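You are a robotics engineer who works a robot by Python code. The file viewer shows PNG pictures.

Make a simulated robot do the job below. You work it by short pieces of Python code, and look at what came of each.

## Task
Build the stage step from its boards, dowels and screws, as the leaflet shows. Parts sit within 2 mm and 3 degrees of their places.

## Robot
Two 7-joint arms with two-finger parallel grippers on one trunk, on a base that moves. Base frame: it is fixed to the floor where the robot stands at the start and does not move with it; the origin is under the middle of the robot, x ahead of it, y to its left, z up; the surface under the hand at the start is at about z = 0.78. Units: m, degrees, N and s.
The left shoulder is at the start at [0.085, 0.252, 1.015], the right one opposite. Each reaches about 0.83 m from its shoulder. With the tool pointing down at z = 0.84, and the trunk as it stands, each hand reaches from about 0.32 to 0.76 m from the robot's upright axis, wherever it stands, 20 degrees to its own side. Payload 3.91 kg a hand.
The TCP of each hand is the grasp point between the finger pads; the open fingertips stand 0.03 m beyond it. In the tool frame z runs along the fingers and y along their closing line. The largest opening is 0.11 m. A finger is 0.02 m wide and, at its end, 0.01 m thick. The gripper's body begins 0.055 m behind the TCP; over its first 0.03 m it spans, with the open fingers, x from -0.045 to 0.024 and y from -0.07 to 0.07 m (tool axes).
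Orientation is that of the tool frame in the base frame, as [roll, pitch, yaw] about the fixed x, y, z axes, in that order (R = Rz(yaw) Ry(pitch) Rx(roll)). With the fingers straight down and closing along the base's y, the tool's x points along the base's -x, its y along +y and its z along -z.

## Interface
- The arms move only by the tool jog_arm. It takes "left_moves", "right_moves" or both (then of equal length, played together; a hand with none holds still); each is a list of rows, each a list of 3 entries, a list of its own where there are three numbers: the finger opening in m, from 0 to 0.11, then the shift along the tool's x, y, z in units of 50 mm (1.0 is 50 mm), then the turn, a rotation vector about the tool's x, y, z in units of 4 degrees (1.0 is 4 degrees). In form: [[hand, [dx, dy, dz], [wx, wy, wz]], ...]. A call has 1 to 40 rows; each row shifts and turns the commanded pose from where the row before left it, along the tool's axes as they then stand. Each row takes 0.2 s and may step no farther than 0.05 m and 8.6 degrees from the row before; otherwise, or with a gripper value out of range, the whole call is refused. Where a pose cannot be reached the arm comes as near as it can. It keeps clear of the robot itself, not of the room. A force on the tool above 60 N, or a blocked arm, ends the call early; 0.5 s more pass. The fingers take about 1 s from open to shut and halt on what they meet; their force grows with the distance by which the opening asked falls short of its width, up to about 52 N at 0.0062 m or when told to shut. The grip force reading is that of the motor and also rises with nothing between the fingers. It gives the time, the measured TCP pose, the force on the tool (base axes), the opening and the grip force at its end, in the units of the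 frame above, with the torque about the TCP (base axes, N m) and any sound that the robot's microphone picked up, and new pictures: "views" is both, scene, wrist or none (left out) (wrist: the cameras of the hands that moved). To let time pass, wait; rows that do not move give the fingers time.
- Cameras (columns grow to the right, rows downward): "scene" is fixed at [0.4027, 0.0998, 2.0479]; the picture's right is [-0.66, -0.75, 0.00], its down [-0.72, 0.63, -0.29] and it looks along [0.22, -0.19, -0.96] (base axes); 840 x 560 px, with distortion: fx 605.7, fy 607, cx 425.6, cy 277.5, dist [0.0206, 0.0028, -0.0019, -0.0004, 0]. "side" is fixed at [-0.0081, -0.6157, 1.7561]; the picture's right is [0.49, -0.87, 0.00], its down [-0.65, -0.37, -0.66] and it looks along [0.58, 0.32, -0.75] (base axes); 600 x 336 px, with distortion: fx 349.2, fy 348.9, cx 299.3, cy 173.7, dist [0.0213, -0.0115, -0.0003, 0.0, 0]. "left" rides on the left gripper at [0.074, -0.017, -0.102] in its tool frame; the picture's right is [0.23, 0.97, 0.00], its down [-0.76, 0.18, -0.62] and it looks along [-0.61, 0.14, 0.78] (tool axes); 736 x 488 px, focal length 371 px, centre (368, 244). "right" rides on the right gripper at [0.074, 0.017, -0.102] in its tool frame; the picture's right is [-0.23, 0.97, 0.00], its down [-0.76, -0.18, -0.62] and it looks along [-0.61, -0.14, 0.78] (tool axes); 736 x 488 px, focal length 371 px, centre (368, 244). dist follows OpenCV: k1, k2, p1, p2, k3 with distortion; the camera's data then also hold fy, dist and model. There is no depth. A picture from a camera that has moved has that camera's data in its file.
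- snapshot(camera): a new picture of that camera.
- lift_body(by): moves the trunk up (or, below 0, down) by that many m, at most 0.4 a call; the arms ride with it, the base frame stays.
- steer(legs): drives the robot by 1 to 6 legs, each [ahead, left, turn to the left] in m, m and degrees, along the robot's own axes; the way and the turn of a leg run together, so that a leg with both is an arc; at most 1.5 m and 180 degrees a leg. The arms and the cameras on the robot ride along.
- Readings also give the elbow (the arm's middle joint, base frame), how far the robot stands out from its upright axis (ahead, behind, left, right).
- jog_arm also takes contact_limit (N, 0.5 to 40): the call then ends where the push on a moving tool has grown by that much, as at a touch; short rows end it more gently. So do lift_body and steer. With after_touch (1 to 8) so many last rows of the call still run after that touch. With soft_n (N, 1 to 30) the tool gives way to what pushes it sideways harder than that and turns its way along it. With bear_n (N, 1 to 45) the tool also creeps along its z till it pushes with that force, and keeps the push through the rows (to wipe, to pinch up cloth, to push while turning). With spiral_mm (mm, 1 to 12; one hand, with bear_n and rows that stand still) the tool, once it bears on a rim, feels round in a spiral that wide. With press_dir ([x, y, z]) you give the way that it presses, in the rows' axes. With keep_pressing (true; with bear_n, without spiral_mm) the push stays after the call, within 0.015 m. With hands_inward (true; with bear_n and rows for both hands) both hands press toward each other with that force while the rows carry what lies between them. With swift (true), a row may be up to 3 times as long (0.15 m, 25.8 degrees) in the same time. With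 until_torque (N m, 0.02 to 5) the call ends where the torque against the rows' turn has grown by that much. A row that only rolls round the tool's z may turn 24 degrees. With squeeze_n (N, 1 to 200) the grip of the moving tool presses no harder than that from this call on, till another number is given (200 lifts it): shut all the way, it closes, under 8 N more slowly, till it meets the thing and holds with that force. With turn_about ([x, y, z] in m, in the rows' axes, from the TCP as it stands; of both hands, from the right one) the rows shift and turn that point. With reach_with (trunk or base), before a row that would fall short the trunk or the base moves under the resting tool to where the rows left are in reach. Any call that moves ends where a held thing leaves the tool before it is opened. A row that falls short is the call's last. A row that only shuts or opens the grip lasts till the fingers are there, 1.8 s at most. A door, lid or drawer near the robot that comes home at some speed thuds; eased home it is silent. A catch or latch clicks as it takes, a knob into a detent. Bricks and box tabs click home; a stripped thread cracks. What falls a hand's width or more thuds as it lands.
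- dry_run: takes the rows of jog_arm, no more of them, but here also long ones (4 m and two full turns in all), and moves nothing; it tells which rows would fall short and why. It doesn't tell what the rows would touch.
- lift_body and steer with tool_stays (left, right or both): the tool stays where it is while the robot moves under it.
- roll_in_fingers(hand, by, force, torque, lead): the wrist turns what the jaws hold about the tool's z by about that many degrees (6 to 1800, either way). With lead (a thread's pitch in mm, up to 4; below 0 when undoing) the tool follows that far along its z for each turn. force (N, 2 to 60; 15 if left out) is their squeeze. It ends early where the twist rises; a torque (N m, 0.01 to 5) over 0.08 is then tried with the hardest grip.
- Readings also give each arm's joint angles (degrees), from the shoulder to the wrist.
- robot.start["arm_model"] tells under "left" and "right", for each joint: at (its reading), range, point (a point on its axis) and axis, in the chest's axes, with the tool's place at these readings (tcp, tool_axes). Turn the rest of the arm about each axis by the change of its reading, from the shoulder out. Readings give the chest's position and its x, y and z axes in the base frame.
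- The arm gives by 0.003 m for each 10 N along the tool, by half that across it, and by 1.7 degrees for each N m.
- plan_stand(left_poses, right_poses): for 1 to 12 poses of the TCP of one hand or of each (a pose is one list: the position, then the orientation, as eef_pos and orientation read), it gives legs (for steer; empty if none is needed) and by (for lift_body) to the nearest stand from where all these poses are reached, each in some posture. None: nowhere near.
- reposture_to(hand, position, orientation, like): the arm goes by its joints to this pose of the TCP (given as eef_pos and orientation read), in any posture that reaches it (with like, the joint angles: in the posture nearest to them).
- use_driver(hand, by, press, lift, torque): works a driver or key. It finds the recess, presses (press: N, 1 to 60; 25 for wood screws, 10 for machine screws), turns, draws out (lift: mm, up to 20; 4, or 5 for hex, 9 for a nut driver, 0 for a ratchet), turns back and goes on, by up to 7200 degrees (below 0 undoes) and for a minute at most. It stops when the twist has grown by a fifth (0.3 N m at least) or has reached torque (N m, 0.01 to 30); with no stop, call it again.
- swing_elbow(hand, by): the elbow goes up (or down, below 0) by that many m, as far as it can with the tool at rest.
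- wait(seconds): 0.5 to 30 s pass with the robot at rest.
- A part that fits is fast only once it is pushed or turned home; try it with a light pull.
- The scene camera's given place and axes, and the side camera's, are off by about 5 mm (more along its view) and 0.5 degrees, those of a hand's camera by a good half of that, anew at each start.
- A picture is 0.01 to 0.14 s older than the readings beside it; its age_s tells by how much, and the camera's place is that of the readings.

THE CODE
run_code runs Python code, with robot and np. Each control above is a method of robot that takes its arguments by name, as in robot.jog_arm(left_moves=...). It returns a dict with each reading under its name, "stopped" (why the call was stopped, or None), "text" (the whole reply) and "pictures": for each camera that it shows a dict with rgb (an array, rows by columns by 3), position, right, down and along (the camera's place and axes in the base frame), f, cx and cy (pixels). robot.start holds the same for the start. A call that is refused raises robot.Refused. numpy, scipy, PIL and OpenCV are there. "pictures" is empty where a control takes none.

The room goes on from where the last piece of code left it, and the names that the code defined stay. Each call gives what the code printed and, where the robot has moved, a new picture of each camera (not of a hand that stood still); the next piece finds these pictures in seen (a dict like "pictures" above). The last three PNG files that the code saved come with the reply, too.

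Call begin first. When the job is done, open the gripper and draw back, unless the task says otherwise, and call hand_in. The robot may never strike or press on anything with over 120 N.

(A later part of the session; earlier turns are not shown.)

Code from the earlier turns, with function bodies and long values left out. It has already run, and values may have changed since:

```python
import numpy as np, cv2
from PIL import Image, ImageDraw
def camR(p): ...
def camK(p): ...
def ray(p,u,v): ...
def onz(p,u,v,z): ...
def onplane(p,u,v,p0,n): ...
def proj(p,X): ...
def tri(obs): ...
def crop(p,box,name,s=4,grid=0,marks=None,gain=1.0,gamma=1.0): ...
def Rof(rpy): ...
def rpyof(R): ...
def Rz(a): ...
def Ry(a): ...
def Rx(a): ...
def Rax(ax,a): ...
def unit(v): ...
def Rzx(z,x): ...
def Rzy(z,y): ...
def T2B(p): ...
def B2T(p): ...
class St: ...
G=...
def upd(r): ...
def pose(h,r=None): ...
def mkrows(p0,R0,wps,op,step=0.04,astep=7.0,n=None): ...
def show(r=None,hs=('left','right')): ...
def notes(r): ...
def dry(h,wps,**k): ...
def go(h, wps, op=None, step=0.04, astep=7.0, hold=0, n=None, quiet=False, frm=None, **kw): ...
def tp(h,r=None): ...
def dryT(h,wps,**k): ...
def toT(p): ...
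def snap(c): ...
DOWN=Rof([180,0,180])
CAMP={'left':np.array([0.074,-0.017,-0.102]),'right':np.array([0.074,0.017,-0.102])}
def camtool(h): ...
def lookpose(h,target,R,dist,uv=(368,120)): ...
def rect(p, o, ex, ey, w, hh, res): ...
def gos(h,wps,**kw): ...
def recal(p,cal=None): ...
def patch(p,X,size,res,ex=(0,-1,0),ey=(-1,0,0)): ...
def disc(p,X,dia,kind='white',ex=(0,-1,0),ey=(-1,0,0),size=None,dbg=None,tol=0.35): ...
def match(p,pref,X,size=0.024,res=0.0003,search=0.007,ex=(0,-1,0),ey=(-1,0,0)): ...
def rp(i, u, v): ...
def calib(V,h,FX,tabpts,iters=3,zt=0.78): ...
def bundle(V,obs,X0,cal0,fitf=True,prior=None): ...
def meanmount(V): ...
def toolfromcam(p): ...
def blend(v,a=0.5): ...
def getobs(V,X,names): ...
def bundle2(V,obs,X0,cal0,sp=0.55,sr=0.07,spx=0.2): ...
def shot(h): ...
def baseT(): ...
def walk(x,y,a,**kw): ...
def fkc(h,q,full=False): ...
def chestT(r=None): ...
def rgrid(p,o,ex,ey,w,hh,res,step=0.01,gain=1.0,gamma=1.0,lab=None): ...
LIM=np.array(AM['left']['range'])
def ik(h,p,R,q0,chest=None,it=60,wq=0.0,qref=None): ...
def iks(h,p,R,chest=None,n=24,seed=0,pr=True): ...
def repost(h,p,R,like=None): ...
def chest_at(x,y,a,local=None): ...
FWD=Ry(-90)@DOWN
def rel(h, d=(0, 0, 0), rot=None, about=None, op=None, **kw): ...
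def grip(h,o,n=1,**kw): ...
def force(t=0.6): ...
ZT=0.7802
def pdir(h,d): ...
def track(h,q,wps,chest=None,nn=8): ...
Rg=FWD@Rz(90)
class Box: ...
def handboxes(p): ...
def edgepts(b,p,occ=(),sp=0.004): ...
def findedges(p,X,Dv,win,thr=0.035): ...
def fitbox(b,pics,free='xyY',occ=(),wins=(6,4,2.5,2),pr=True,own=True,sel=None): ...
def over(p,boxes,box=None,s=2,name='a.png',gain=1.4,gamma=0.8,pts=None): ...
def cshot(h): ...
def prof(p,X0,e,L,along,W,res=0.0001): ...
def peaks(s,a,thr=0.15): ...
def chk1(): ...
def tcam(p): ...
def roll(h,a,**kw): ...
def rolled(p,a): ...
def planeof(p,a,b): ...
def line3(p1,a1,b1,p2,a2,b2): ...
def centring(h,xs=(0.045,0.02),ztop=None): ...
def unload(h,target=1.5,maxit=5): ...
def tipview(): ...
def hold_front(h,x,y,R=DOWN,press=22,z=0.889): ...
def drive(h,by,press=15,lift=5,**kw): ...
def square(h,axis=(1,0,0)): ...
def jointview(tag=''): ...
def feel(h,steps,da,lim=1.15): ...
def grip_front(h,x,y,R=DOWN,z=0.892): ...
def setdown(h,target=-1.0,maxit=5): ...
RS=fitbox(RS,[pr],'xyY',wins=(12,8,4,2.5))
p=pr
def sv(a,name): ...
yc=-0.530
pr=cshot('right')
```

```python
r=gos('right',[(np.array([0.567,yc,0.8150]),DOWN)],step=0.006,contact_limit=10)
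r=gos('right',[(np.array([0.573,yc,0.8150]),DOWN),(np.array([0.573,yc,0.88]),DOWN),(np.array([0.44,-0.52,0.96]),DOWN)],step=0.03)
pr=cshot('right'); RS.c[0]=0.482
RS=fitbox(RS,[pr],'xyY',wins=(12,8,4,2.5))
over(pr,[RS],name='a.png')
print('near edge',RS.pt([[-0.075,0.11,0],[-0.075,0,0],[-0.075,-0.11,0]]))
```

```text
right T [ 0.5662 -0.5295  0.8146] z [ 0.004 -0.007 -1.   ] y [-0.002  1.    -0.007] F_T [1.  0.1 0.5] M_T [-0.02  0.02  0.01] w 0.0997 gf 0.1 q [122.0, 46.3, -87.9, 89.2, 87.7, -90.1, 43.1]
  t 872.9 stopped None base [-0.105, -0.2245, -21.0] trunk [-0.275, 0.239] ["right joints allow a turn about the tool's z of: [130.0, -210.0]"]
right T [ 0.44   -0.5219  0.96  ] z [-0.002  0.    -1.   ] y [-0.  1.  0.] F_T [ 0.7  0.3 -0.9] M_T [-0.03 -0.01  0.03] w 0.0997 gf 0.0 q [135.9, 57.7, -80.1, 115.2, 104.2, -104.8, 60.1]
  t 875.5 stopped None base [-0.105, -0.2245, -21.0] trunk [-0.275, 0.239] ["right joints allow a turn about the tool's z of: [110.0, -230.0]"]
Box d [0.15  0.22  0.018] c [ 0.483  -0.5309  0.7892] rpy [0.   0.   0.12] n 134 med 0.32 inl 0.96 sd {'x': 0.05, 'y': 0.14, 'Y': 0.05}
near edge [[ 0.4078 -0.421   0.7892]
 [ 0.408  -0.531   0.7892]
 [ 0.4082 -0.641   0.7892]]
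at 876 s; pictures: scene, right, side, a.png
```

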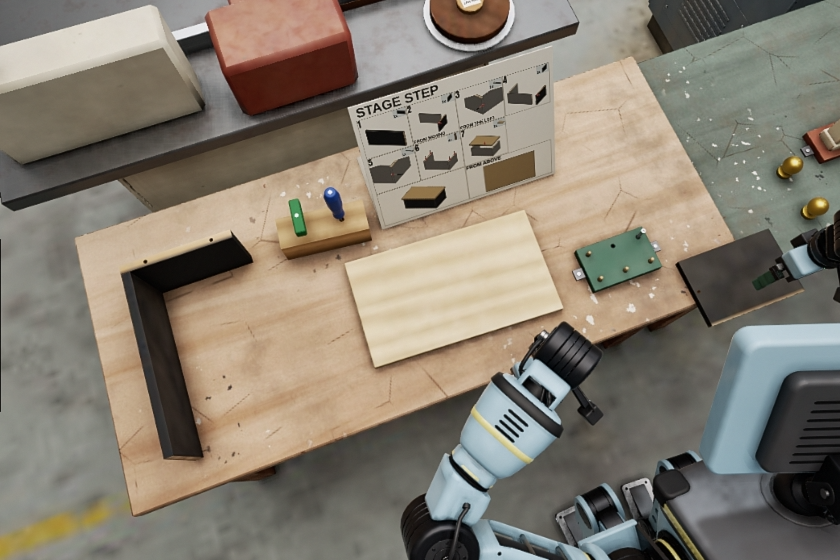

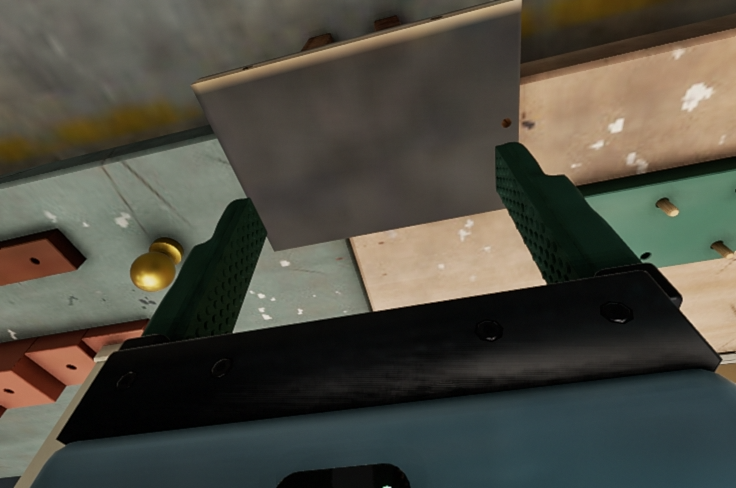

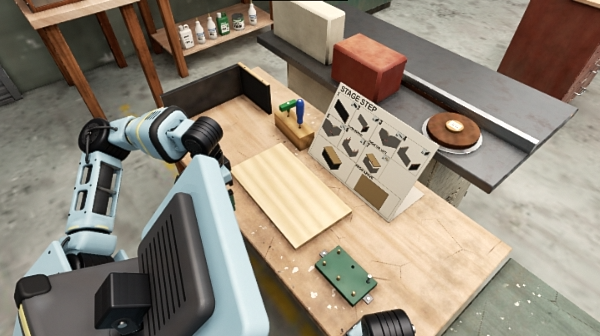

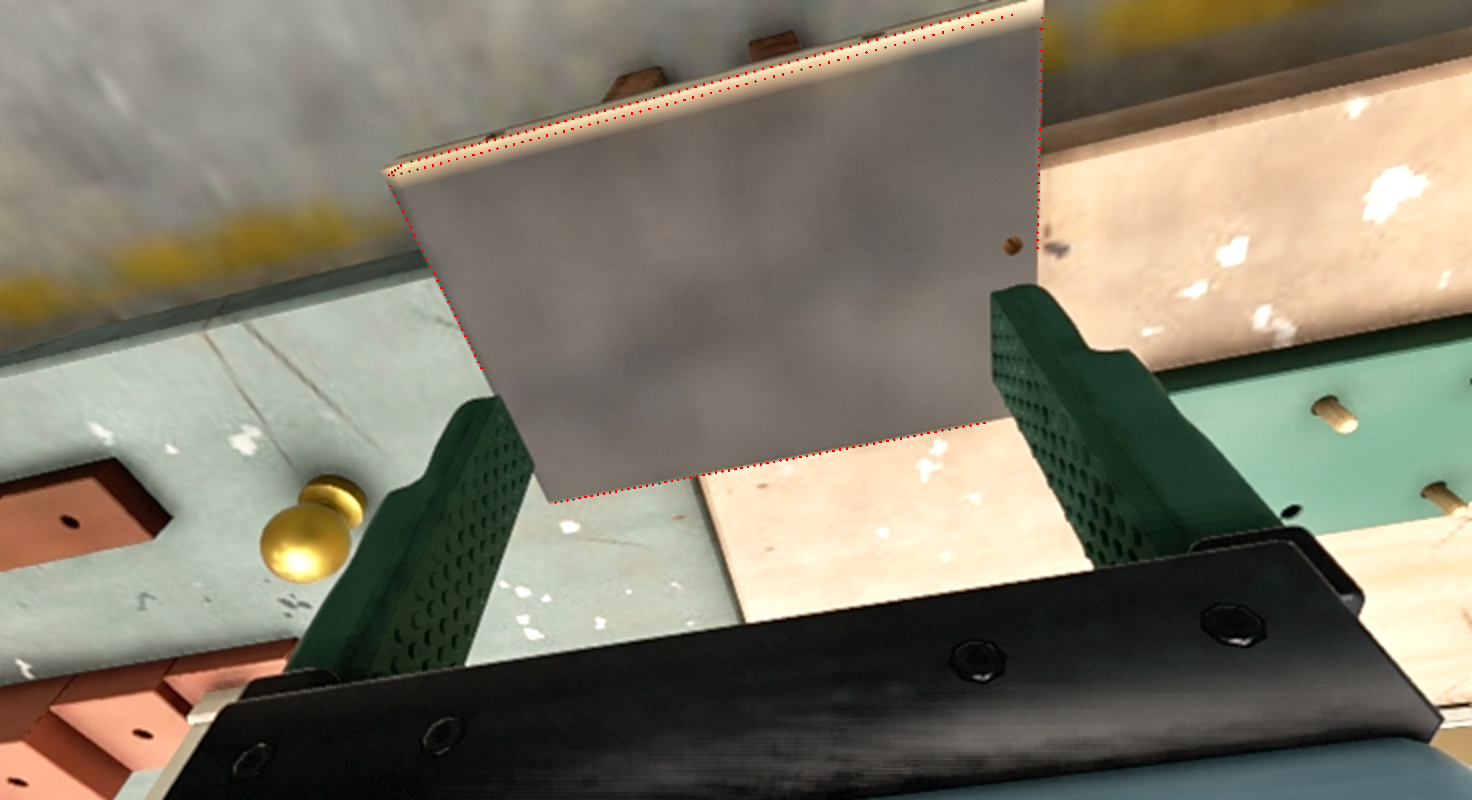

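```python
Rg2=FWD@Rz(-90)
q=np.array(G.last['right_joint angles'])
for (bx,by) in[(-0.17,-0.28),(-0.2,-0.3),(-0.17,-0.2)]:
    ch=chest_at(bx,by,0)
    print('base',bx,by,ch[0])
    for nm,R in(('Rg',Rg),('Rg2',Rg2)):
        q1=q.copy(); p0=np.array([bx+0.457,by-0.275,0.96])
        out=[]
        W=[(p0,DOWN),(np.array([0.33,-0.53,0.90]),Ry(-45)@DOWN@Rz(45 if nm=='Rg' else -45)),(np.array([0.34,-0.53,0.789]),R),(np.array([0.4265,-0.53,0.789]),R),(np.array([0.40,-0.53,0.95]),R),(np.array([0.33,-0.53,1.05]),Ry(45)@R),(np.array([0.33,-0.53,1.05]),Ry(90)@R)]
        for (pp,RR) in W:
            q1,e,el,m=ik('right',pp,RR,q1,ch); print('  ',nm,q1.round(0),'e %.4f m %.0f'%(e,m),el.round(2))
print(LIM)
```

```text
base -0.17 -0.28 [-0.099  -0.2792  1.0302]
   Rg [148.  58. -95. 116. 108. -98.  58.] e 0.0000 m 17 [ 0.1 -0.8  1.1]
   Rg [ 137.   65. -100.  140.   50.  -77.  126.] e 0.0000 m 4 [ 0.09 -0.82  1.05]
   Rg [ 22.  24. -14. 130. -37. -33. 142.] e 0.0000 m 14 [-0.12 -0.66  0.71]
   Rg [ 37.  22. -16. 116. -30. -32. 139.] e 0.0000 m 28 [-0.04 -0.65  0.71]
   Rg [ 53.  32. -18. 135.  -9. -62. 130.] e 0.0000 m 9 [ 0.04 -0.7   0.76]
   Rg [138.  60. -70. 131.  73. -94. 158.] e 0.0000 m 13 [ 0.1  -0.8   1.07]
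   Rg [ 156.   46.  -94.   98.  114. -105.  144.] e 0.0000 m 10 [ 0.13 -0.75  1.15]
   Rg2 [148.  58. -95. 116. 108. -98.  58.] e 0.0000 m 17 [ 0.1 -0.8  1.1]
   Rg2 [ 137.   65. -100.  140.   50.  -77.   37.] e 0.0000 m 4 [ 0.09 -0.82  1.05]
   Rg2 [ 101.   59. -114.  130.  -44.  -84.   23.] e 0.0000 m 14 [ 0.09 -0.8   0.93]
   Rg2 [ 105.   53. -110.  116.  -37.  -74.   27.] e 0.0000 m 28 [ 0.13 -0.78  0.93]
   Rg2 [ 123.   63. -103.  135.  -14.  -74.   10.] e 0.0000 m 9 [ 0.1  -0.81  1.01]
   Rg2 [143.  60. -76. 131.  74. -91. -21.] e 0.0000 m 13 [ 0.1  -0.81  1.09]
   Rg2 [ 156.   46.  -94.   98.  114. -105.  -36.] e 0.0000 m 10 [ 0.14 -0.75  1.15]
base -0.2 -0.3 [-0.129  -0.2992  1.0302]
   Rg [148.  58. -95. 116. 108. -98.  58.] e 0.0000 m 17 [ 0.07 -0.82  1.1 ]
   Rg [ 137.   58. -100.  134.   50.  -76.  127.] e 0.0000 m 10 [ 0.09 -0.82  1.05]
   Rg [ 29.  22. -18. 125. -37. -35. 142.] e 0.0000 m 19 [-0.11 -0.67  0.71]
   Rg [ 43.  19. -19. 110. -32. -32. 139.] e 0.0000 m 33 [-0.04 -0.65  0.71]
   Rg [ 58.  27. -22. 129. -11. -61. 128.] e 0.0000 m 15 [ 0.04 -0.69  0.75]
   Rg [137.  54. -71. 125.  70. -94. 157.] e 0.0000 m 15 [ 0.1  -0.8   1.07]
   Rg [ 156.   41.  -96.   90.  114. -104.  141.] e 0.0000 m 11 [ 0.12 -0.74  1.16]
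   Rg2 [148.  58. -95. 116. 108. -98.  58.] e 0.0000 m 17 [ 0.07 -0.82  1.1 ]
   Rg2 [ 137.   58. -101.  134.   50.  -76.   37.] e 0.0000 m 10 [ 0.09 -0.82  1.06]
   Rg2 [ 104.   53. -114.  125.  -39.  -84.   24.] e 0.0000 m 19 [ 0.09 -0.8   0.93]
   Rg2 [ 108.   47. -111.  110.  -33.  -73.   28.] e 0.0000 m 34 [ 0.12 -0.78  0.94]
   Rg2 [ 125.   56. -104.  129.  -12.  -74.   11.] e 0.0000 m 15 [ 0.1  -0.81  1.01]
   Rg2 [143.  55. -78. 125.  72. -90. -21.] e 0.0000 m 19 [ 0.09 -0.81  1.09]
   Rg2 [ 156.   41.  -96.   90.  114. -104.  -39.] e 0.0000 m 11 [ 0.12 -0.74  1.16]
base -0.17 -0.2 [-0.099  -0.1992  1.0302]
   Rg [148.  58. -95. 116. 108. -98.  58.] e 0.0000 m 17 [ 0.1  -0.72  1.1 ]
   Rg [137.  80. -99. 138.  53. -68. 111.] e 0.0000 m 6 [ 0.01 -0.77  1.03]
   Rg [ 17.  31.  -2. 128. -27. -25. 144.] e 0.0000 m 16 [-0.14 -0.62  0.74]
   Rg [ 34.  30.  -8. 114. -21. -25. 139.] e 0.0000 m 30 [-0.05 -0.62  0.73]
   Rg [ 46.  47.  -8. 133.   0. -51. 138.] e 0.0000 m 11 [-0.01 -0.69  0.8 ]
   Rg [126.  72. -56. 129.  75. -91. 143.] e 0.0000 m 15 [ 0.05 -0.76  1.04]
   Rg [ 157.   55.  -95.   96.  111. -109.  133.] e 0.0000 m 6 [ 0.1  -0.71  1.13]
   Rg2 [148.  58. -95. 116. 108. -98.  58.] e 0.0000 m 17 [ 0.1  -0.72  1.1 ]
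   Rg2 [ 137.   80. -100.  138.   53.  -68.   21.] e 0.0000 m 6 [ 0.01 -0.77  1.03]
   Rg2 [ 101.   72. -114.  128.  -50.  -71.   32.] e 0.0000 m 16 [ 0.03 -0.76  0.96]
   Rg2 [ 106.   64. -111.  114.  -43.  -63.   34.] e 0.0000 m 30 [ 0.08 -0.74  0.95]
   Rg2 [ 124.   77. -104.  133.  -17.  -58.   12.] e 0.0000 m 11 [ 0.02 -0.77  1.01]
   Rg2 [140.  74. -72. 129.  77. -87. -36.] e 0.0000 m 15 [ 0.03 -0.76  1.06]
   Rg2 [ 157.   55.  -95.   96.  111. -109.  -47.] e 0.0000 m 6 [ 0.1  -0.71  1.13]
[[ -66.  170.]
 [ -23.  147.]
 [-147.  147.]
 [   2.  144.]
 [-164.  164.]
 [-115.  115.]
 [-172.  172.]]
at 876 s; pictures: none, as the robot has not moved
```

```python
walk(-0.20,-0.29,0)
show()
W=[(np.array([0.32,-0.531,0.92]),Ry(-45)@DOWN@Rz(-45)),(np.array([0.335,-0.531,0.84]),Rg2),(np.array([0.345,-0.531,ZT+0.009]),Rg2)]
print(dryT('right',W+[(np.array([0.4275,-0.531,ZT+0.009]),Rg2)]))
r=gos('right',W,op=0.06)
pr=cshot('right')
RS=fitbox(RS,[pr],'xyY',wins=(12,8,4,2.5))
over(pr,[RS],name='a.png')
```

```text
base [-0.1953 -0.2898  0.1   ] None []
left T [ 0.2351 -0.0322  1.0396] z [ 0.004  0.005 -1.   ] y [0.005 1.    0.005] F_T [-0.4  0.  -0.3] M_T [-0.03  0.01 -0.02] w 0.1099 gf 0.0 q [157.3, 53.7, -91.8, 112.4, 117.5, -104.9, 61.7]
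right T [ 0.2595 -0.5661  0.9602] z [ 0.     0.002 -1.   ] y [0.002 1.    0.002] F_T [ 1.7 -0.3 -0.5] M_T [ 0.01 -0.03  0.  ] w 0.0997 gf 0.0 q [135.9, 57.7, -80.1, 115.1, 104.2, -104.8, 60.0]
  t 877.4 stopped None base [-0.2862, -0.2006, -20.9] trunk [-0.28, 0.235] []
every row is in reach
right T [ 0.3429 -0.5299  0.7887] z [ 1.    -0.002  0.   ] y [-0.    -0.005 -1.   ] F_T [-0.4 -0.1 -1. ] M_T [-0.03  0.01 -0.02] w 0.0598 gf 0.0 q [107.0, 53.3, -117.8, 124.0, -38.9, -83.0, 26.4]
  t 882.0 stopped None base [-0.2866, -0.2005, -20.9] trunk [-0.28, 0.235] ["right joints allow a turn about the tool's z of: [160.0, -210.0]"]
Box d [0.15  0.22  0.018] c [ 0.4753 -0.481   0.7892] rpy [  0.     0.   -10.71] n 47 med 0.55 inl 0.62 sd {'x': 1.27, 'y': 2.16, 'Y': 1.15}
at 882 s; pictures: scene, right, left, side, a.png
```

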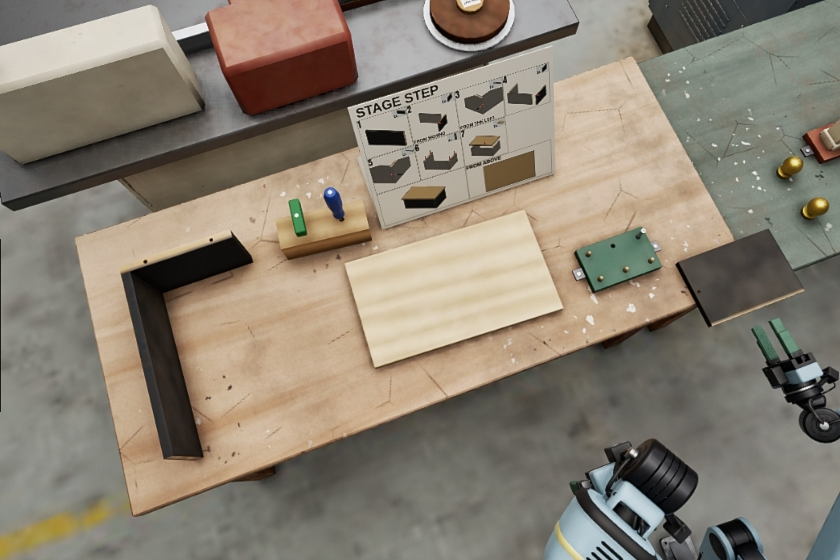

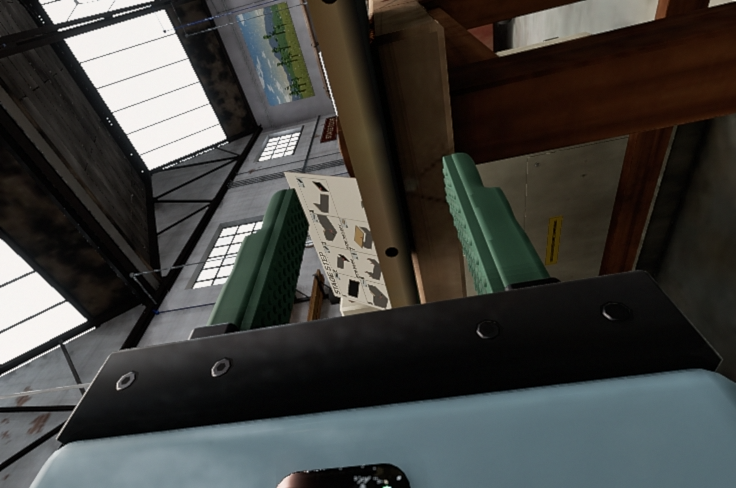

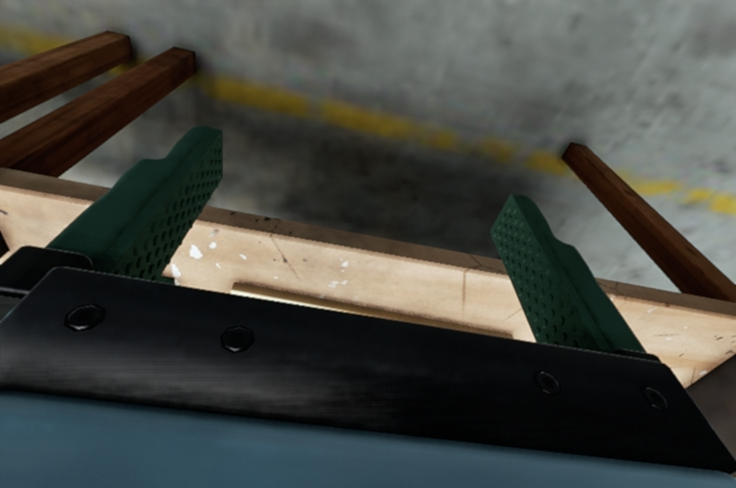

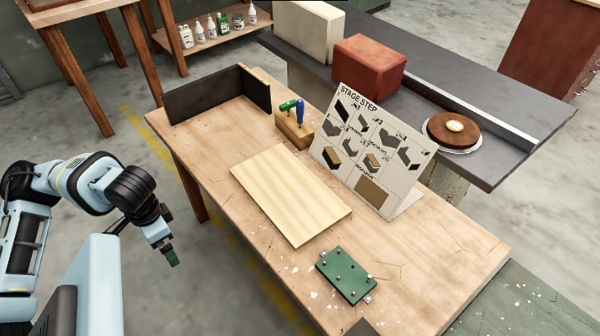

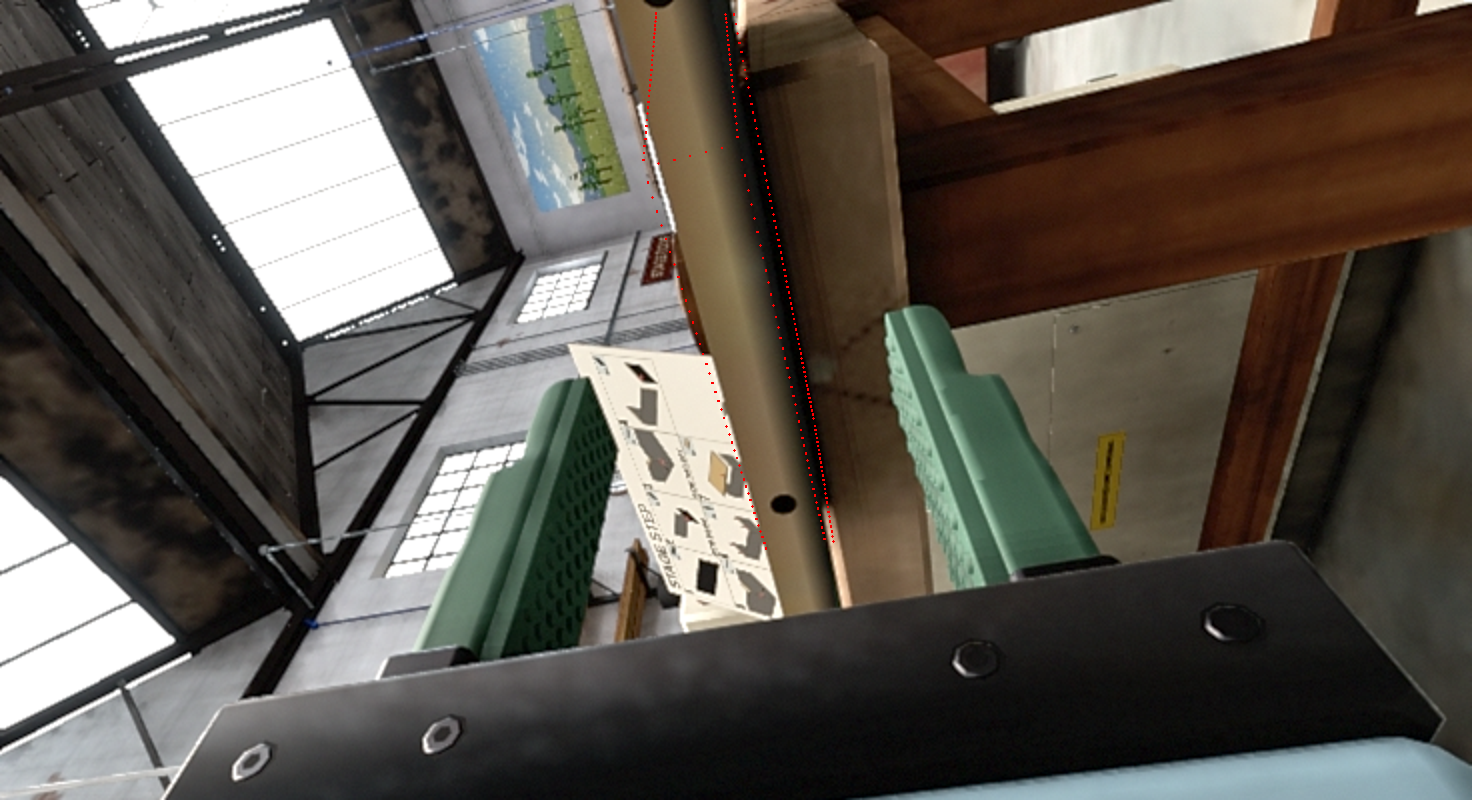

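```python
RS=Box([0.150,0.220,0.018],[0.4822,-0.531,ZT+0.009],Rz(0.1))
print(onplane(pr,392,252,(0.407,0,0),(1,0,0)),onplane(pr,329,-2,(0.407,0,0),(1,0,0)))
print(tcam(pr) if True else '')
r=gos('right',[(np.array([0.4265,-0.531,ZT+0.009]),Rg2)],step=0.012,contact_limit=4)
pr=cshot('right'); over(pr,[RS],name='a.png')
```

```text
[ 0.407  -0.4687  0.7899] [ 0.407  -0.5981  0.7906]
{'position': array([ 0.0782,  0.0158, -0.1064]), 'right': array([-0.2252,  0.9743, -0.0002]), 'down': array([-0.7633, -0.1765, -0.6215]), 'along': array([-0.6056, -0.1398,  0.7834]), 'f': 371.3, 'cx': 367.5, 'cy': 243.5, 'age_s': 0.022, 'rgb': array([[[ 37,  34,  32],
        [ 34,  32,  29],
        [ 30,  28,  26],
        ...,
        [213, 206, 194],
        [225, 219, 208],
        [231, 225, 213]],

       [[ 25,  23,  21],
        [ 37,  35,  33],
        [ 32,  30,  28],
        ...,
        [119, 113, 102],
        [108, 103,  93],
        [107, 102,  93]],

       [[ 44,  41,  39],
        [ 36,  34,  31],
        [ 32,  30,  28],
        ...,
        [ 34,  26,  19],
        [ 14,   7,   0],
        [ 10,   4,   0]],

       ...,

       [[101, 102, 104],
        [ 98, 100, 102],
        [ 96,  99, 100],
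        ...,
        [ 82, 101, 109],
        [ 82, 102, 109],
        [ 82, 102, 109]],

       [[101, 102, 103],
        [ 98,  99, 100],
        [ 96,  98,  99],
        ...,
        [ 84, 103, 110],
        [ 82, 101, 109],
        [ 82, 101, 108]],

       [[ 98,  98, 100],
        [ 97,  98,  99],
        [ 97,  99, 100],
        ...,
        [ 83, 101, 108],
        [ 83, 102, 109],
        [ 84, 103, 110]]], shape=(488, 736, 3), dtype=uint8), 'tool_r': (array([ 0.3429, -0.5299,  0.7887]), array([[-0.0017, -0.    ,  1.    ],
       [-1.    , -0.0052, -0.0017],
       [ 0.0052, -1.    ,  0.    ]])), 'hand': 'right', 'tool': (array([0., 0., 0.]), array([[1., 0., 0.],
       [0., 1., 0.],
       [0., 0., 1.]])), 'given': (array([ 0.2416, -0.6051,  0.7724]), array([[-0.0011, -0.6228,  0.7824],
       [ 0.2233,  0.7625,  0.6072],
       [-0.9748,  0.1754,  0.1382]])), 'w': 0.0598}
right T [ 0.4256 -0.5309  0.7895] z [ 1.    -0.002  0.002] y [ 0.002  0.002 -1.   ] F_T [-0.1  0.1  0.4] M_T [-0.01 -0.    0.01] w 0.0598 gf 0.0 q [109.6, 48.1, -113.5, 109.4, -33.6, -72.2, 30.1]
  t 885.7 stopped None base [-0.2866, -0.2005, -20.9] trunk [-0.28, 0.235] ["right joints allow a turn about the tool's z of: [290.0, -220.0]"]
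at 886 s; pictures: scene, right, side, a.png
```

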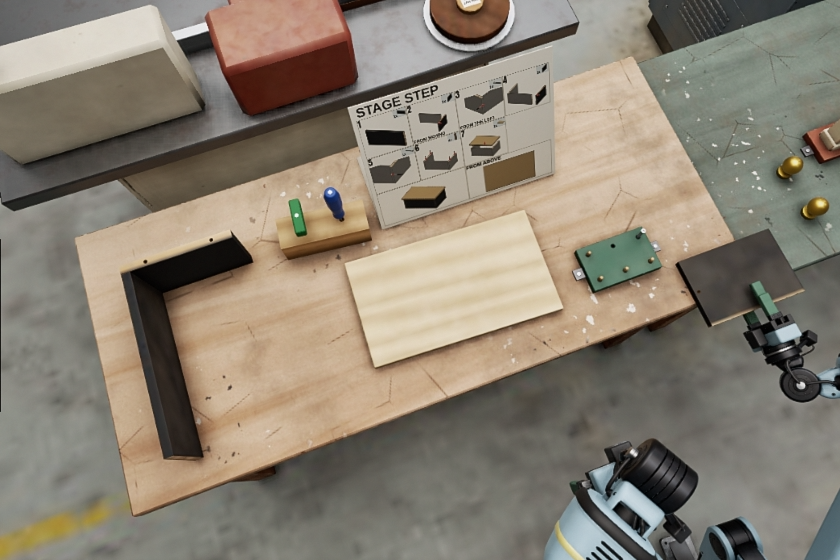

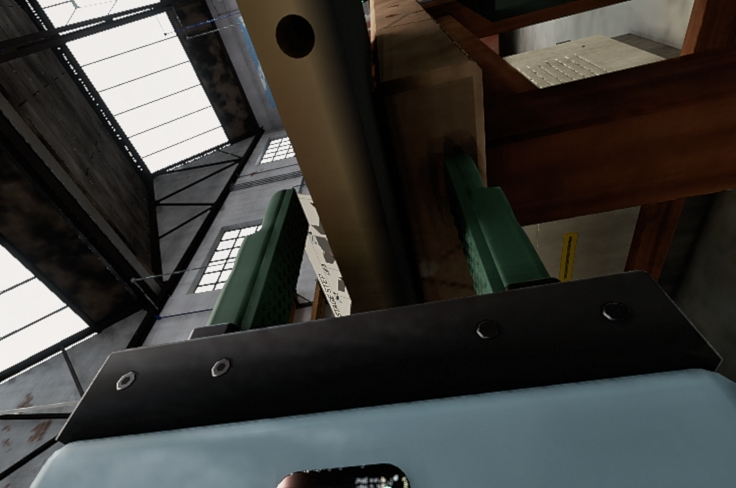

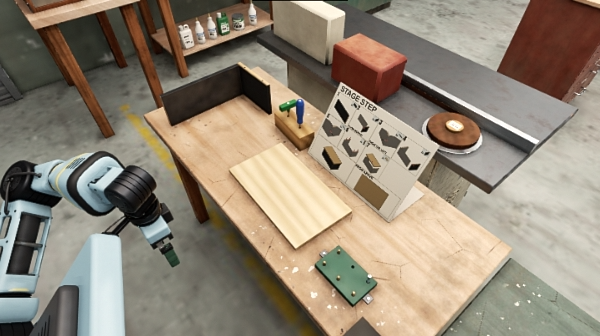

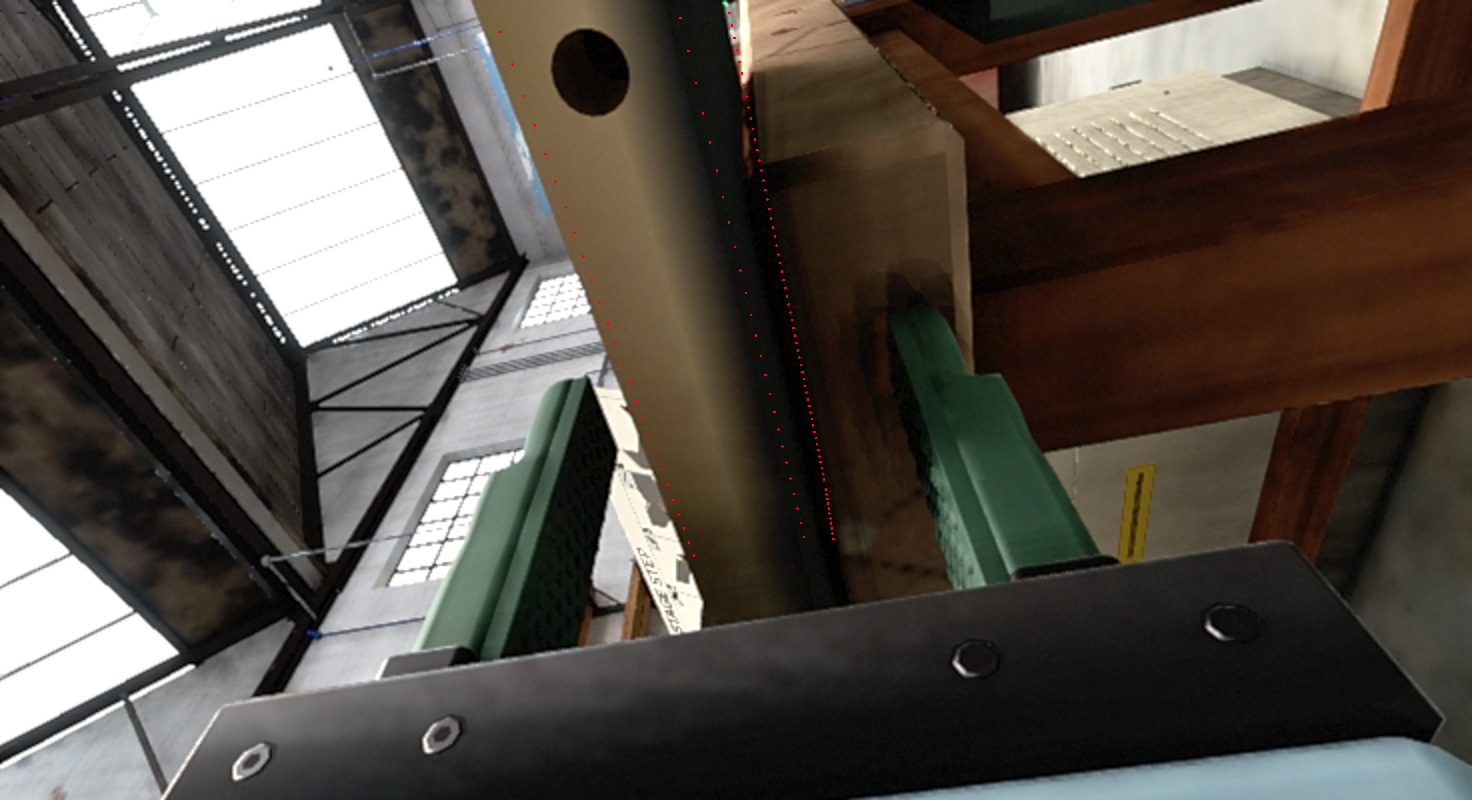

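```python
grip('right',0.024,n=3)
grip('right',0.0,squeeze_n=200)
force()
r=rel('right',(-0.004,0,0.03),step=0.008)
force()
pr=cshot('right'); over(pr,[RS],name='a.png')
```

```text
right T [ 0.4256 -0.5308  0.7895] z [ 1.    -0.002  0.002] y [ 0.002  0.002 -1.   ] F_T [ 0.1  0.8 -0.2] M_T [-0.02 -0.01 -0.01] w 0.0238 gf 0.1 q [109.6, 48.1, -113.6, 109.4, -33.6, -72.2, 30.1]
  t 886.9 stopped None base [-0.2866, -0.2005, -20.9] trunk [-0.28, 0.235] ['left_mean force: [-0.24, 0.22, 0.08]', 'right_mean force: [-0.05, 0.02, 0.17]', "right joints allow a turn about the tool's z of: [290.0, -220.0]"]
right T [ 0.4256 -0.5307  0.79  ] z [ 1.    -0.002  0.002] y [ 0.002  0.002 -1.   ] F_T [ 1.5 -0.1  2.8] M_T [-0.03  0.05  0.01] w 0.0179 gf 51.7 q [109.7, 48.1, -113.5, 109.5, -33.5, -72.2, 30.0]
  t 887.5 stopped None base [-0.2866, -0.2005, -20.9] trunk [-0.28, 0.235] ['left_mean force: [-0.04, -0.13, 0.08]', 'right_mean force: [0.11, 0.32, 1.33]', "right joints allow a turn about the tool's z of: [290.0, -220.0]"]
left F [0.4 0.1 0. ] M [ 0.   -0.01 -0.02] right F [0.3 0.1 2. ] M [-0.04  0.02 -0.03]
right T [ 0.4232 -0.5309  0.8197] z [ 1.     0.    -0.009] y [-0.009  0.003 -1.   ] F_T [-0.6 -0.9 -4.3] M_T [0.01 0.23 0.  ] w 0.0179 gf 51.9 q [113.3, 50.1, -113.1, 114.0, -29.5, -72.0, 26.7]
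  t 889.8 stopped None base [-0.2866, -0.2005, -20.9] trunk [-0.28, 0.235] ["right joints allow a turn about the tool's z of: [280.0, -220.0]"]
left F [ 0.  -0.2  0.2] M [-0.02  0.03  0.03] right F [-0.2 -0.1 -4. ] M [-0.05  0.25  0.  ]
at 890 s; pictures: scene, right, side, a.png
```

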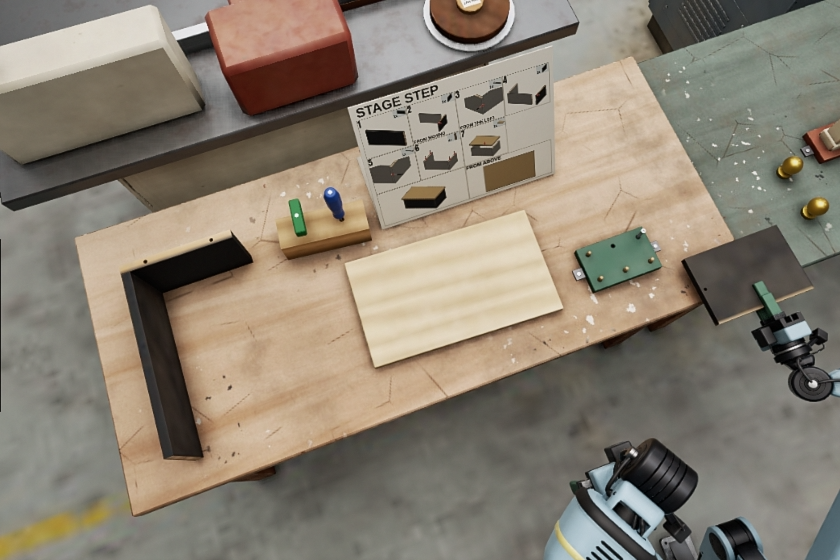

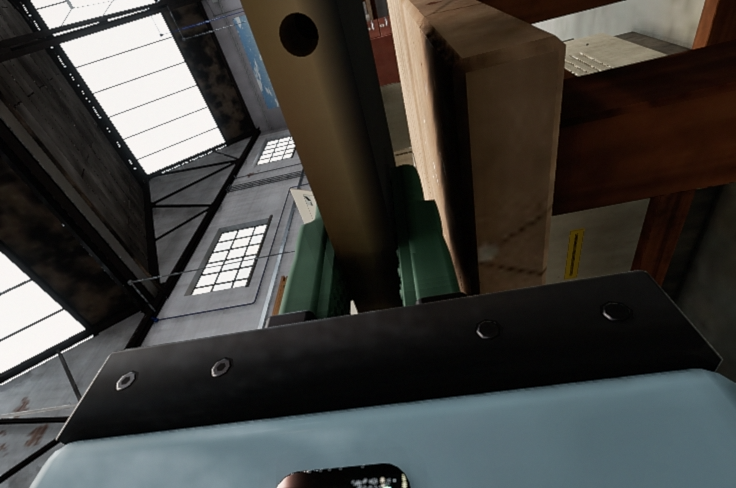

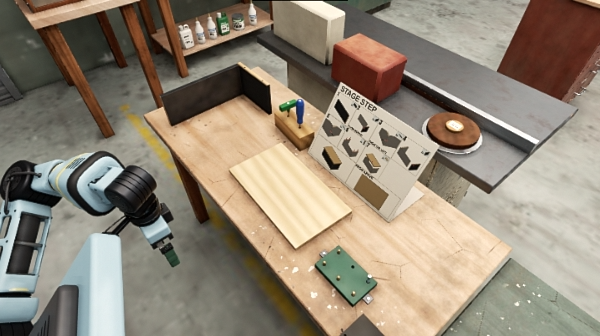

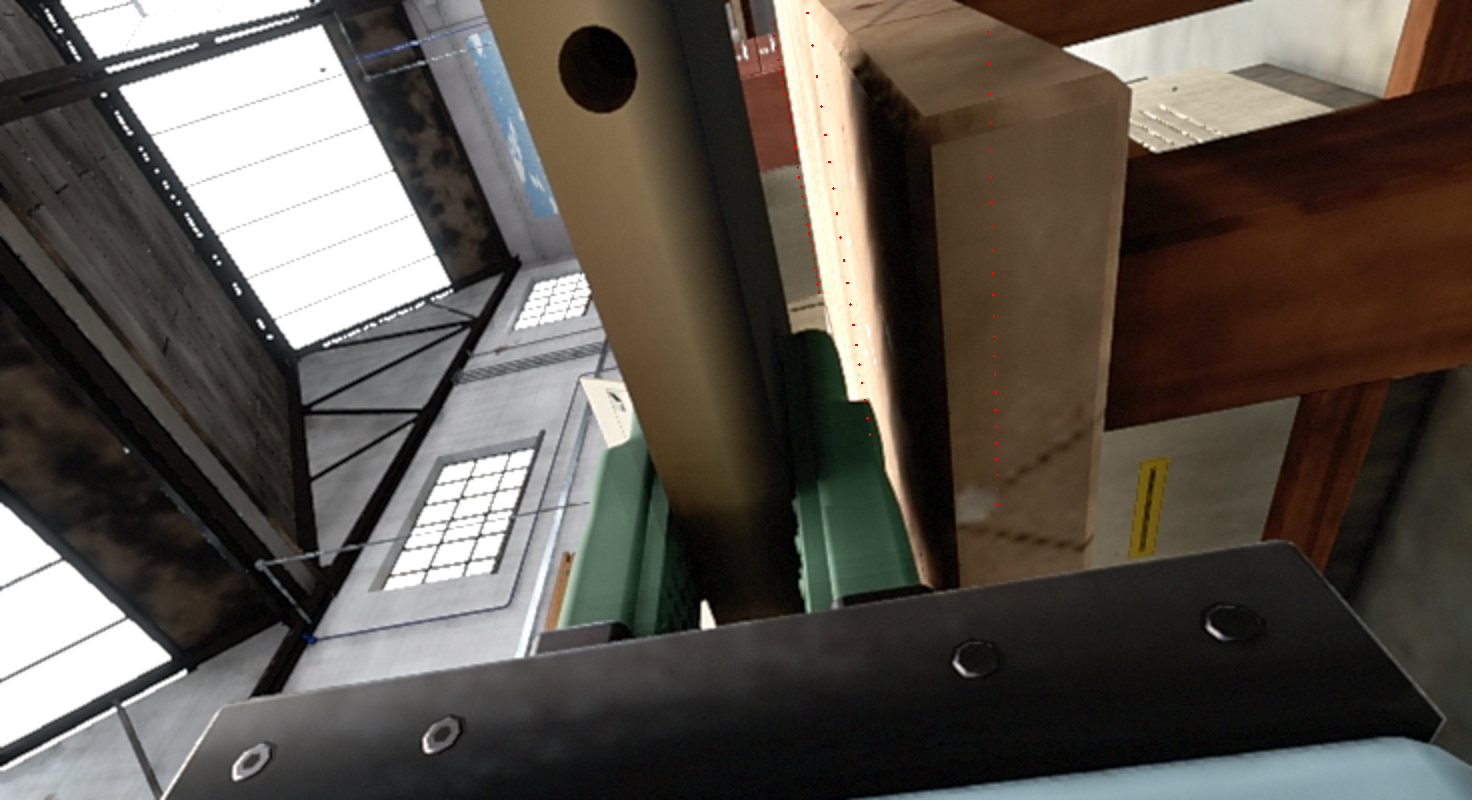

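```python
Rs2=Ry(90)@Rg2
W=[(np.array([0.39,-0.53,0.93]),Rg2),(np.array([0.33,-0.53,1.0]),Ry(45)@Rg2),(np.array([0.30,-0.53,1.02]),Rs2)]
r=gos('right',W,step=0.025,astep=5)
force()
pr=cshot('right'); t=tcam(pr)
print(onplane(t,299,34,(0,0,-0.0185),(0,0,1)))
sv(crop(pr,(0,0,736,400),None,2,gain=1.4,gamma=0.8),'a.png')
print(Rs2)
```

```text
right T [ 0.2977 -0.5312  1.0185] z [ 0.009  0.    -1.   ] y [-1.    -0.003 -0.009] F_T [-0.   0.3 -4.8] M_T [0.01 0.   0.  ] w 0.0179 gf 51.8 q [150.5, 47.1, -91.3, 101.7, 110.7, -103.1, -33.3]
  t 895.4 stopped None base [-0.2866, -0.2005, -20.9] trunk [-0.28, 0.235] ["right joints allow a turn about the tool's z of: [210.0, -140.0]"]
left F [-0.1 -0.5  0.4] M [-0.02  0.02 -0.01] right F [ 0.   0.2 -3.8] M [-0.01  0.03  0.02]
[ 0.0679 -0.0013 -0.0185]
[[-0. -1.  0.]
 [-1.  0.  0.]
 [-0.  0. -1.]]
at 896 s; pictures: scene, right, side, a.png
```

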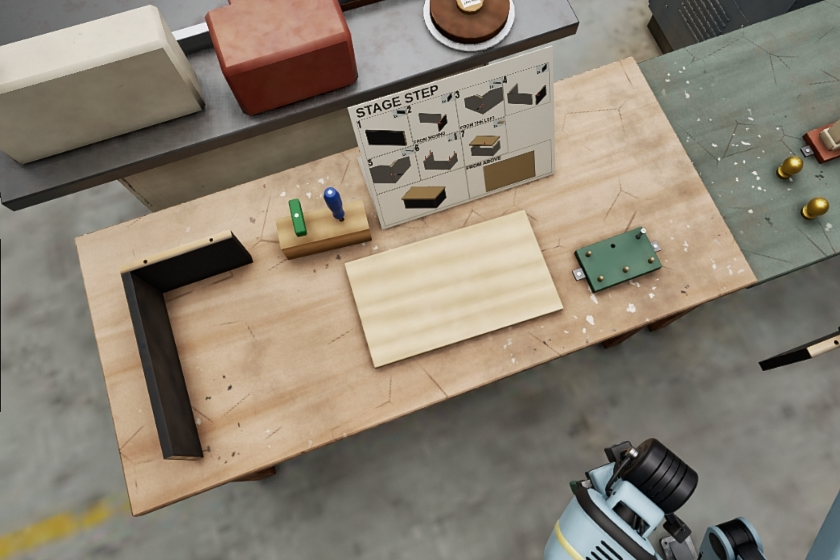

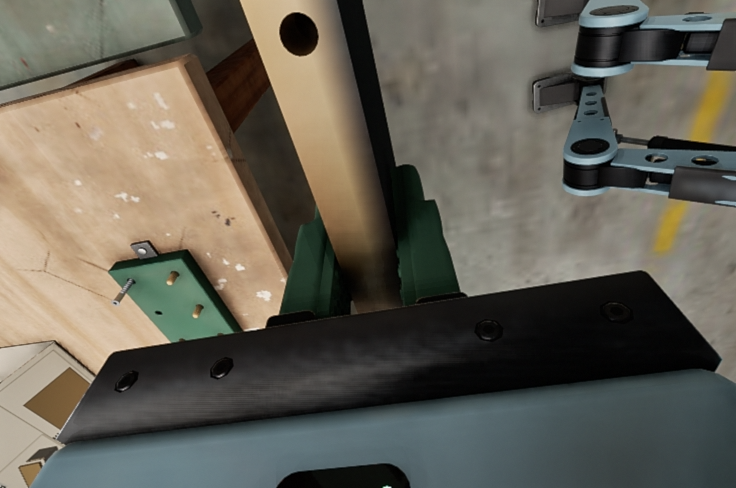

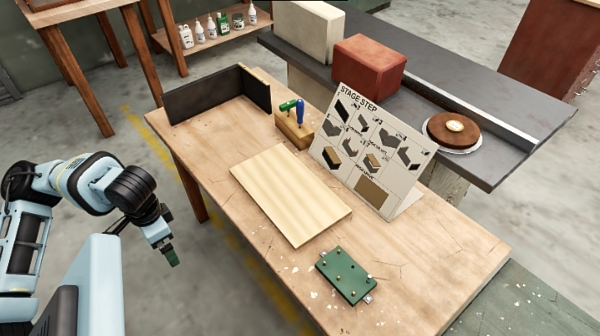

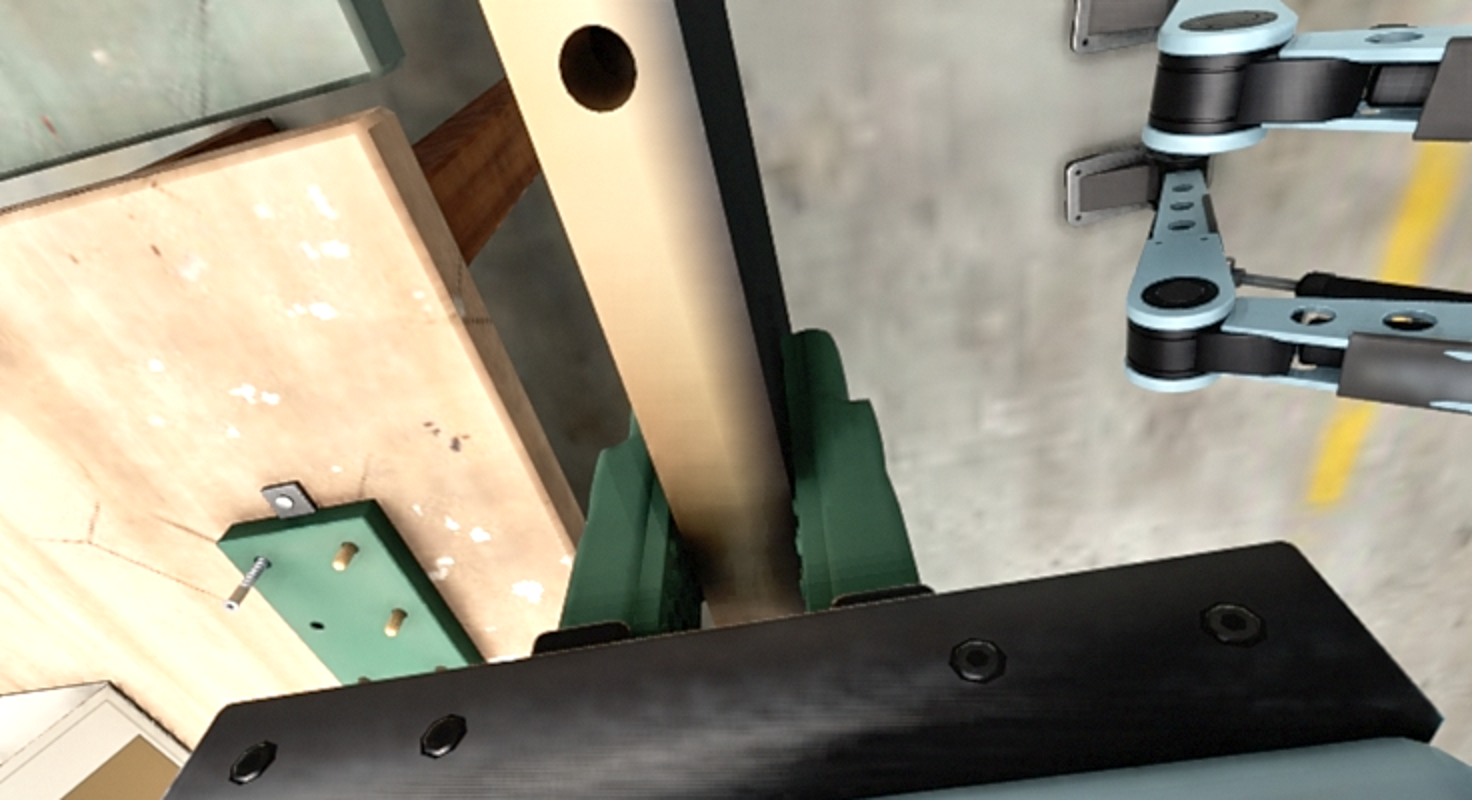

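```python
walk(-0.19,0.76,0)
show()
pl=cshot('left'); pr=cshot('right')
```

```text
base [-0.1924  0.7446  0.2   ] None []
left T [0.2405 1.0015 1.0397] z [ 0.002  0.003 -1.   ] y [0.003 1.    0.003] F_T [ 0.1 -0.3  0.2] M_T [ 0.   -0.03 -0.05] w 0.1099 gf 0.0 q [156.9, 53.7, -91.3, 112.4, 117.3, -105.1, 61.8]
right T [0.3054 0.5017 1.0181] z [ 0.005  0.    -1.   ] y [-1.    -0.005 -0.005] F_T [ 0.2 -0.2 -3.6] M_T [ 0.03 -0.02 -0.01] w 0.0179 gf 51.8 q [150.4, 47.0, -91.3, 101.4, 110.9, -103.2, -33.5]
  t 905.2 stopped None base [0.0872, 0.7641, -20.8] trunk [-0.28, 0.235] []
at 905 s; pictures: scene, right, left, side
```

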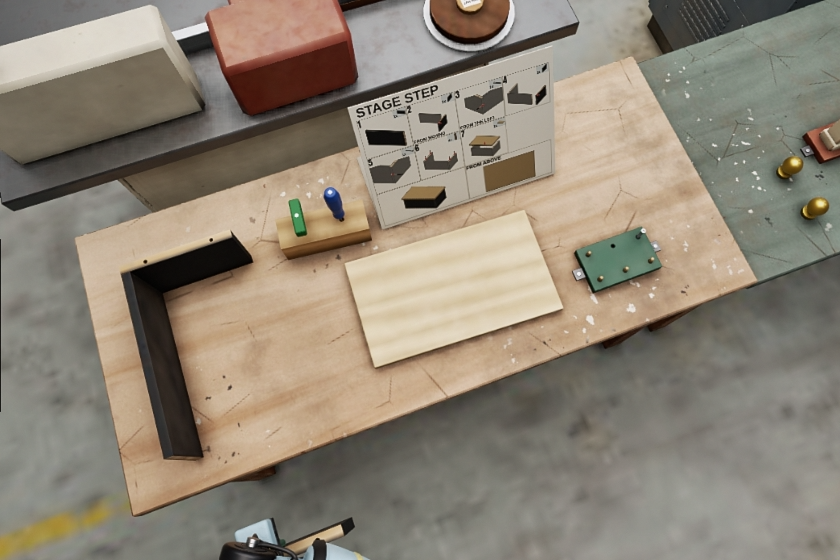

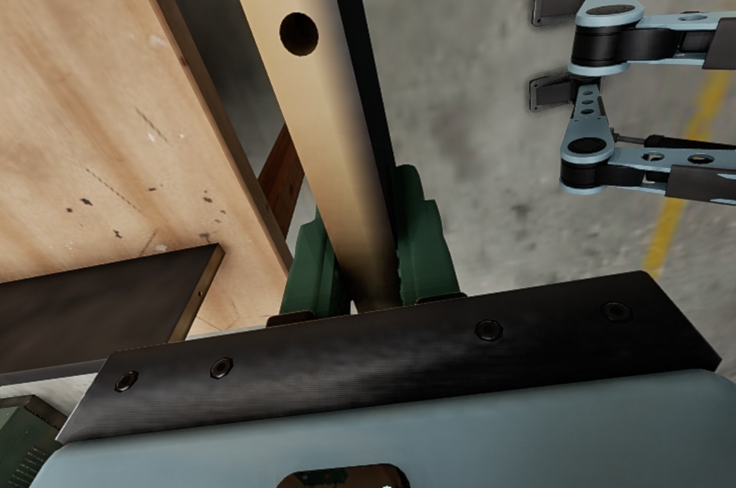

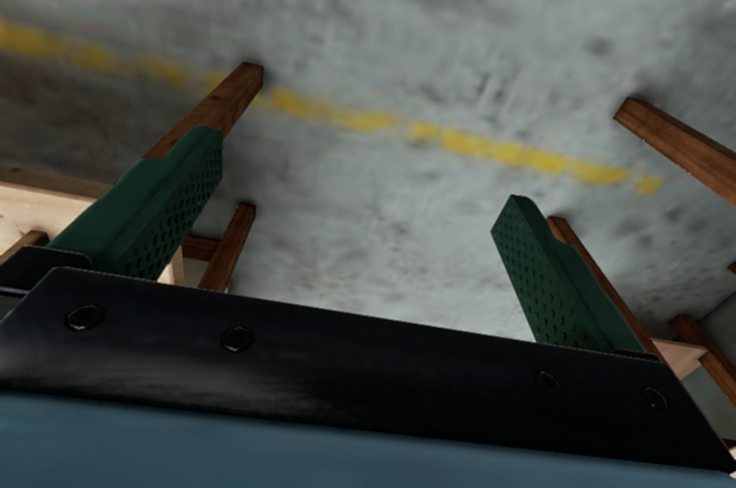

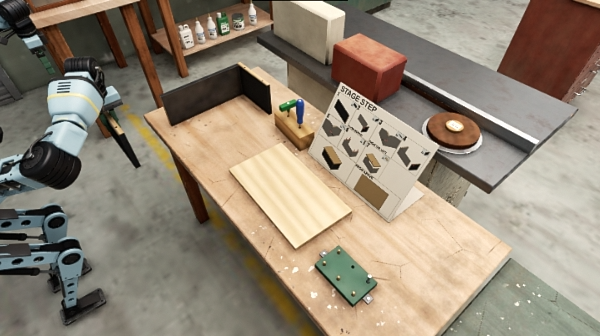

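```python
walk(-0.05,0.745,0)
show()
Rl=Ry(-15)@DOWN@Rz(-0)
J=np.array([0.522,0.667,0.87])
for R_ in(DOWN,Ry(-15)@DOWN,Ry(-30)@DOWN):
  for uv in((368,120),(368,170)):
    pp,RR=lookpose('left',J,R_,0.27,uv); print(pp, pp+RR@CAMP['left'], dryT('left',[(pp,RR)])[:150])
```

```text
base [-0.0485  0.7411  0.4   ] None []
left T [0.3869 1.0006 1.0382] z [ 0.002  0.005 -1.   ] y [0.003 1.    0.005] F_T [ 0.3 -1.   1.2] M_T [-0.    0.01 -0.03] w 0.1099 gf 0.1 q [156.9, 53.7, -91.4, 112.4, 117.3, -105.1, 61.8]
right T [0.4517 0.5023 1.0186] z [ 0.005  0.    -1.   ] y [-1.    -0.005 -0.005] F_T [ 0.7 -1.1 -3.7] M_T [-0.    0.01 -0.01] w 0.0179 gf 52.1 q [150.4, 47.0, -91.3, 101.4, 110.9, -103.2, -33.5]
  t 906.9 stopped None base [0.2203, 0.7093, -20.6] trunk [-0.28, 0.235] []
[0.5063 0.6644 1.0215] [0.4323 0.6474 1.1235] every row is in reach
[0.476  0.6574 1.0079] [0.402  0.6404 1.1099] every row is in reach
[0.4676 0.6644 1.0122] [0.3697 0.6474 1.0916] every row is in reach
[0.4419 0.6574 0.9913] [0.344  0.6404 1.0707] every row is in reach
[0.4327 0.6644 0.9933] [0.3176 0.6474 1.0447] every row is in reach
[0.4132 0.6574 0.9665] [0.2981 0.6404 1.0178] every row is in reach
at 907 s; pictures: scene, right, left, side
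```

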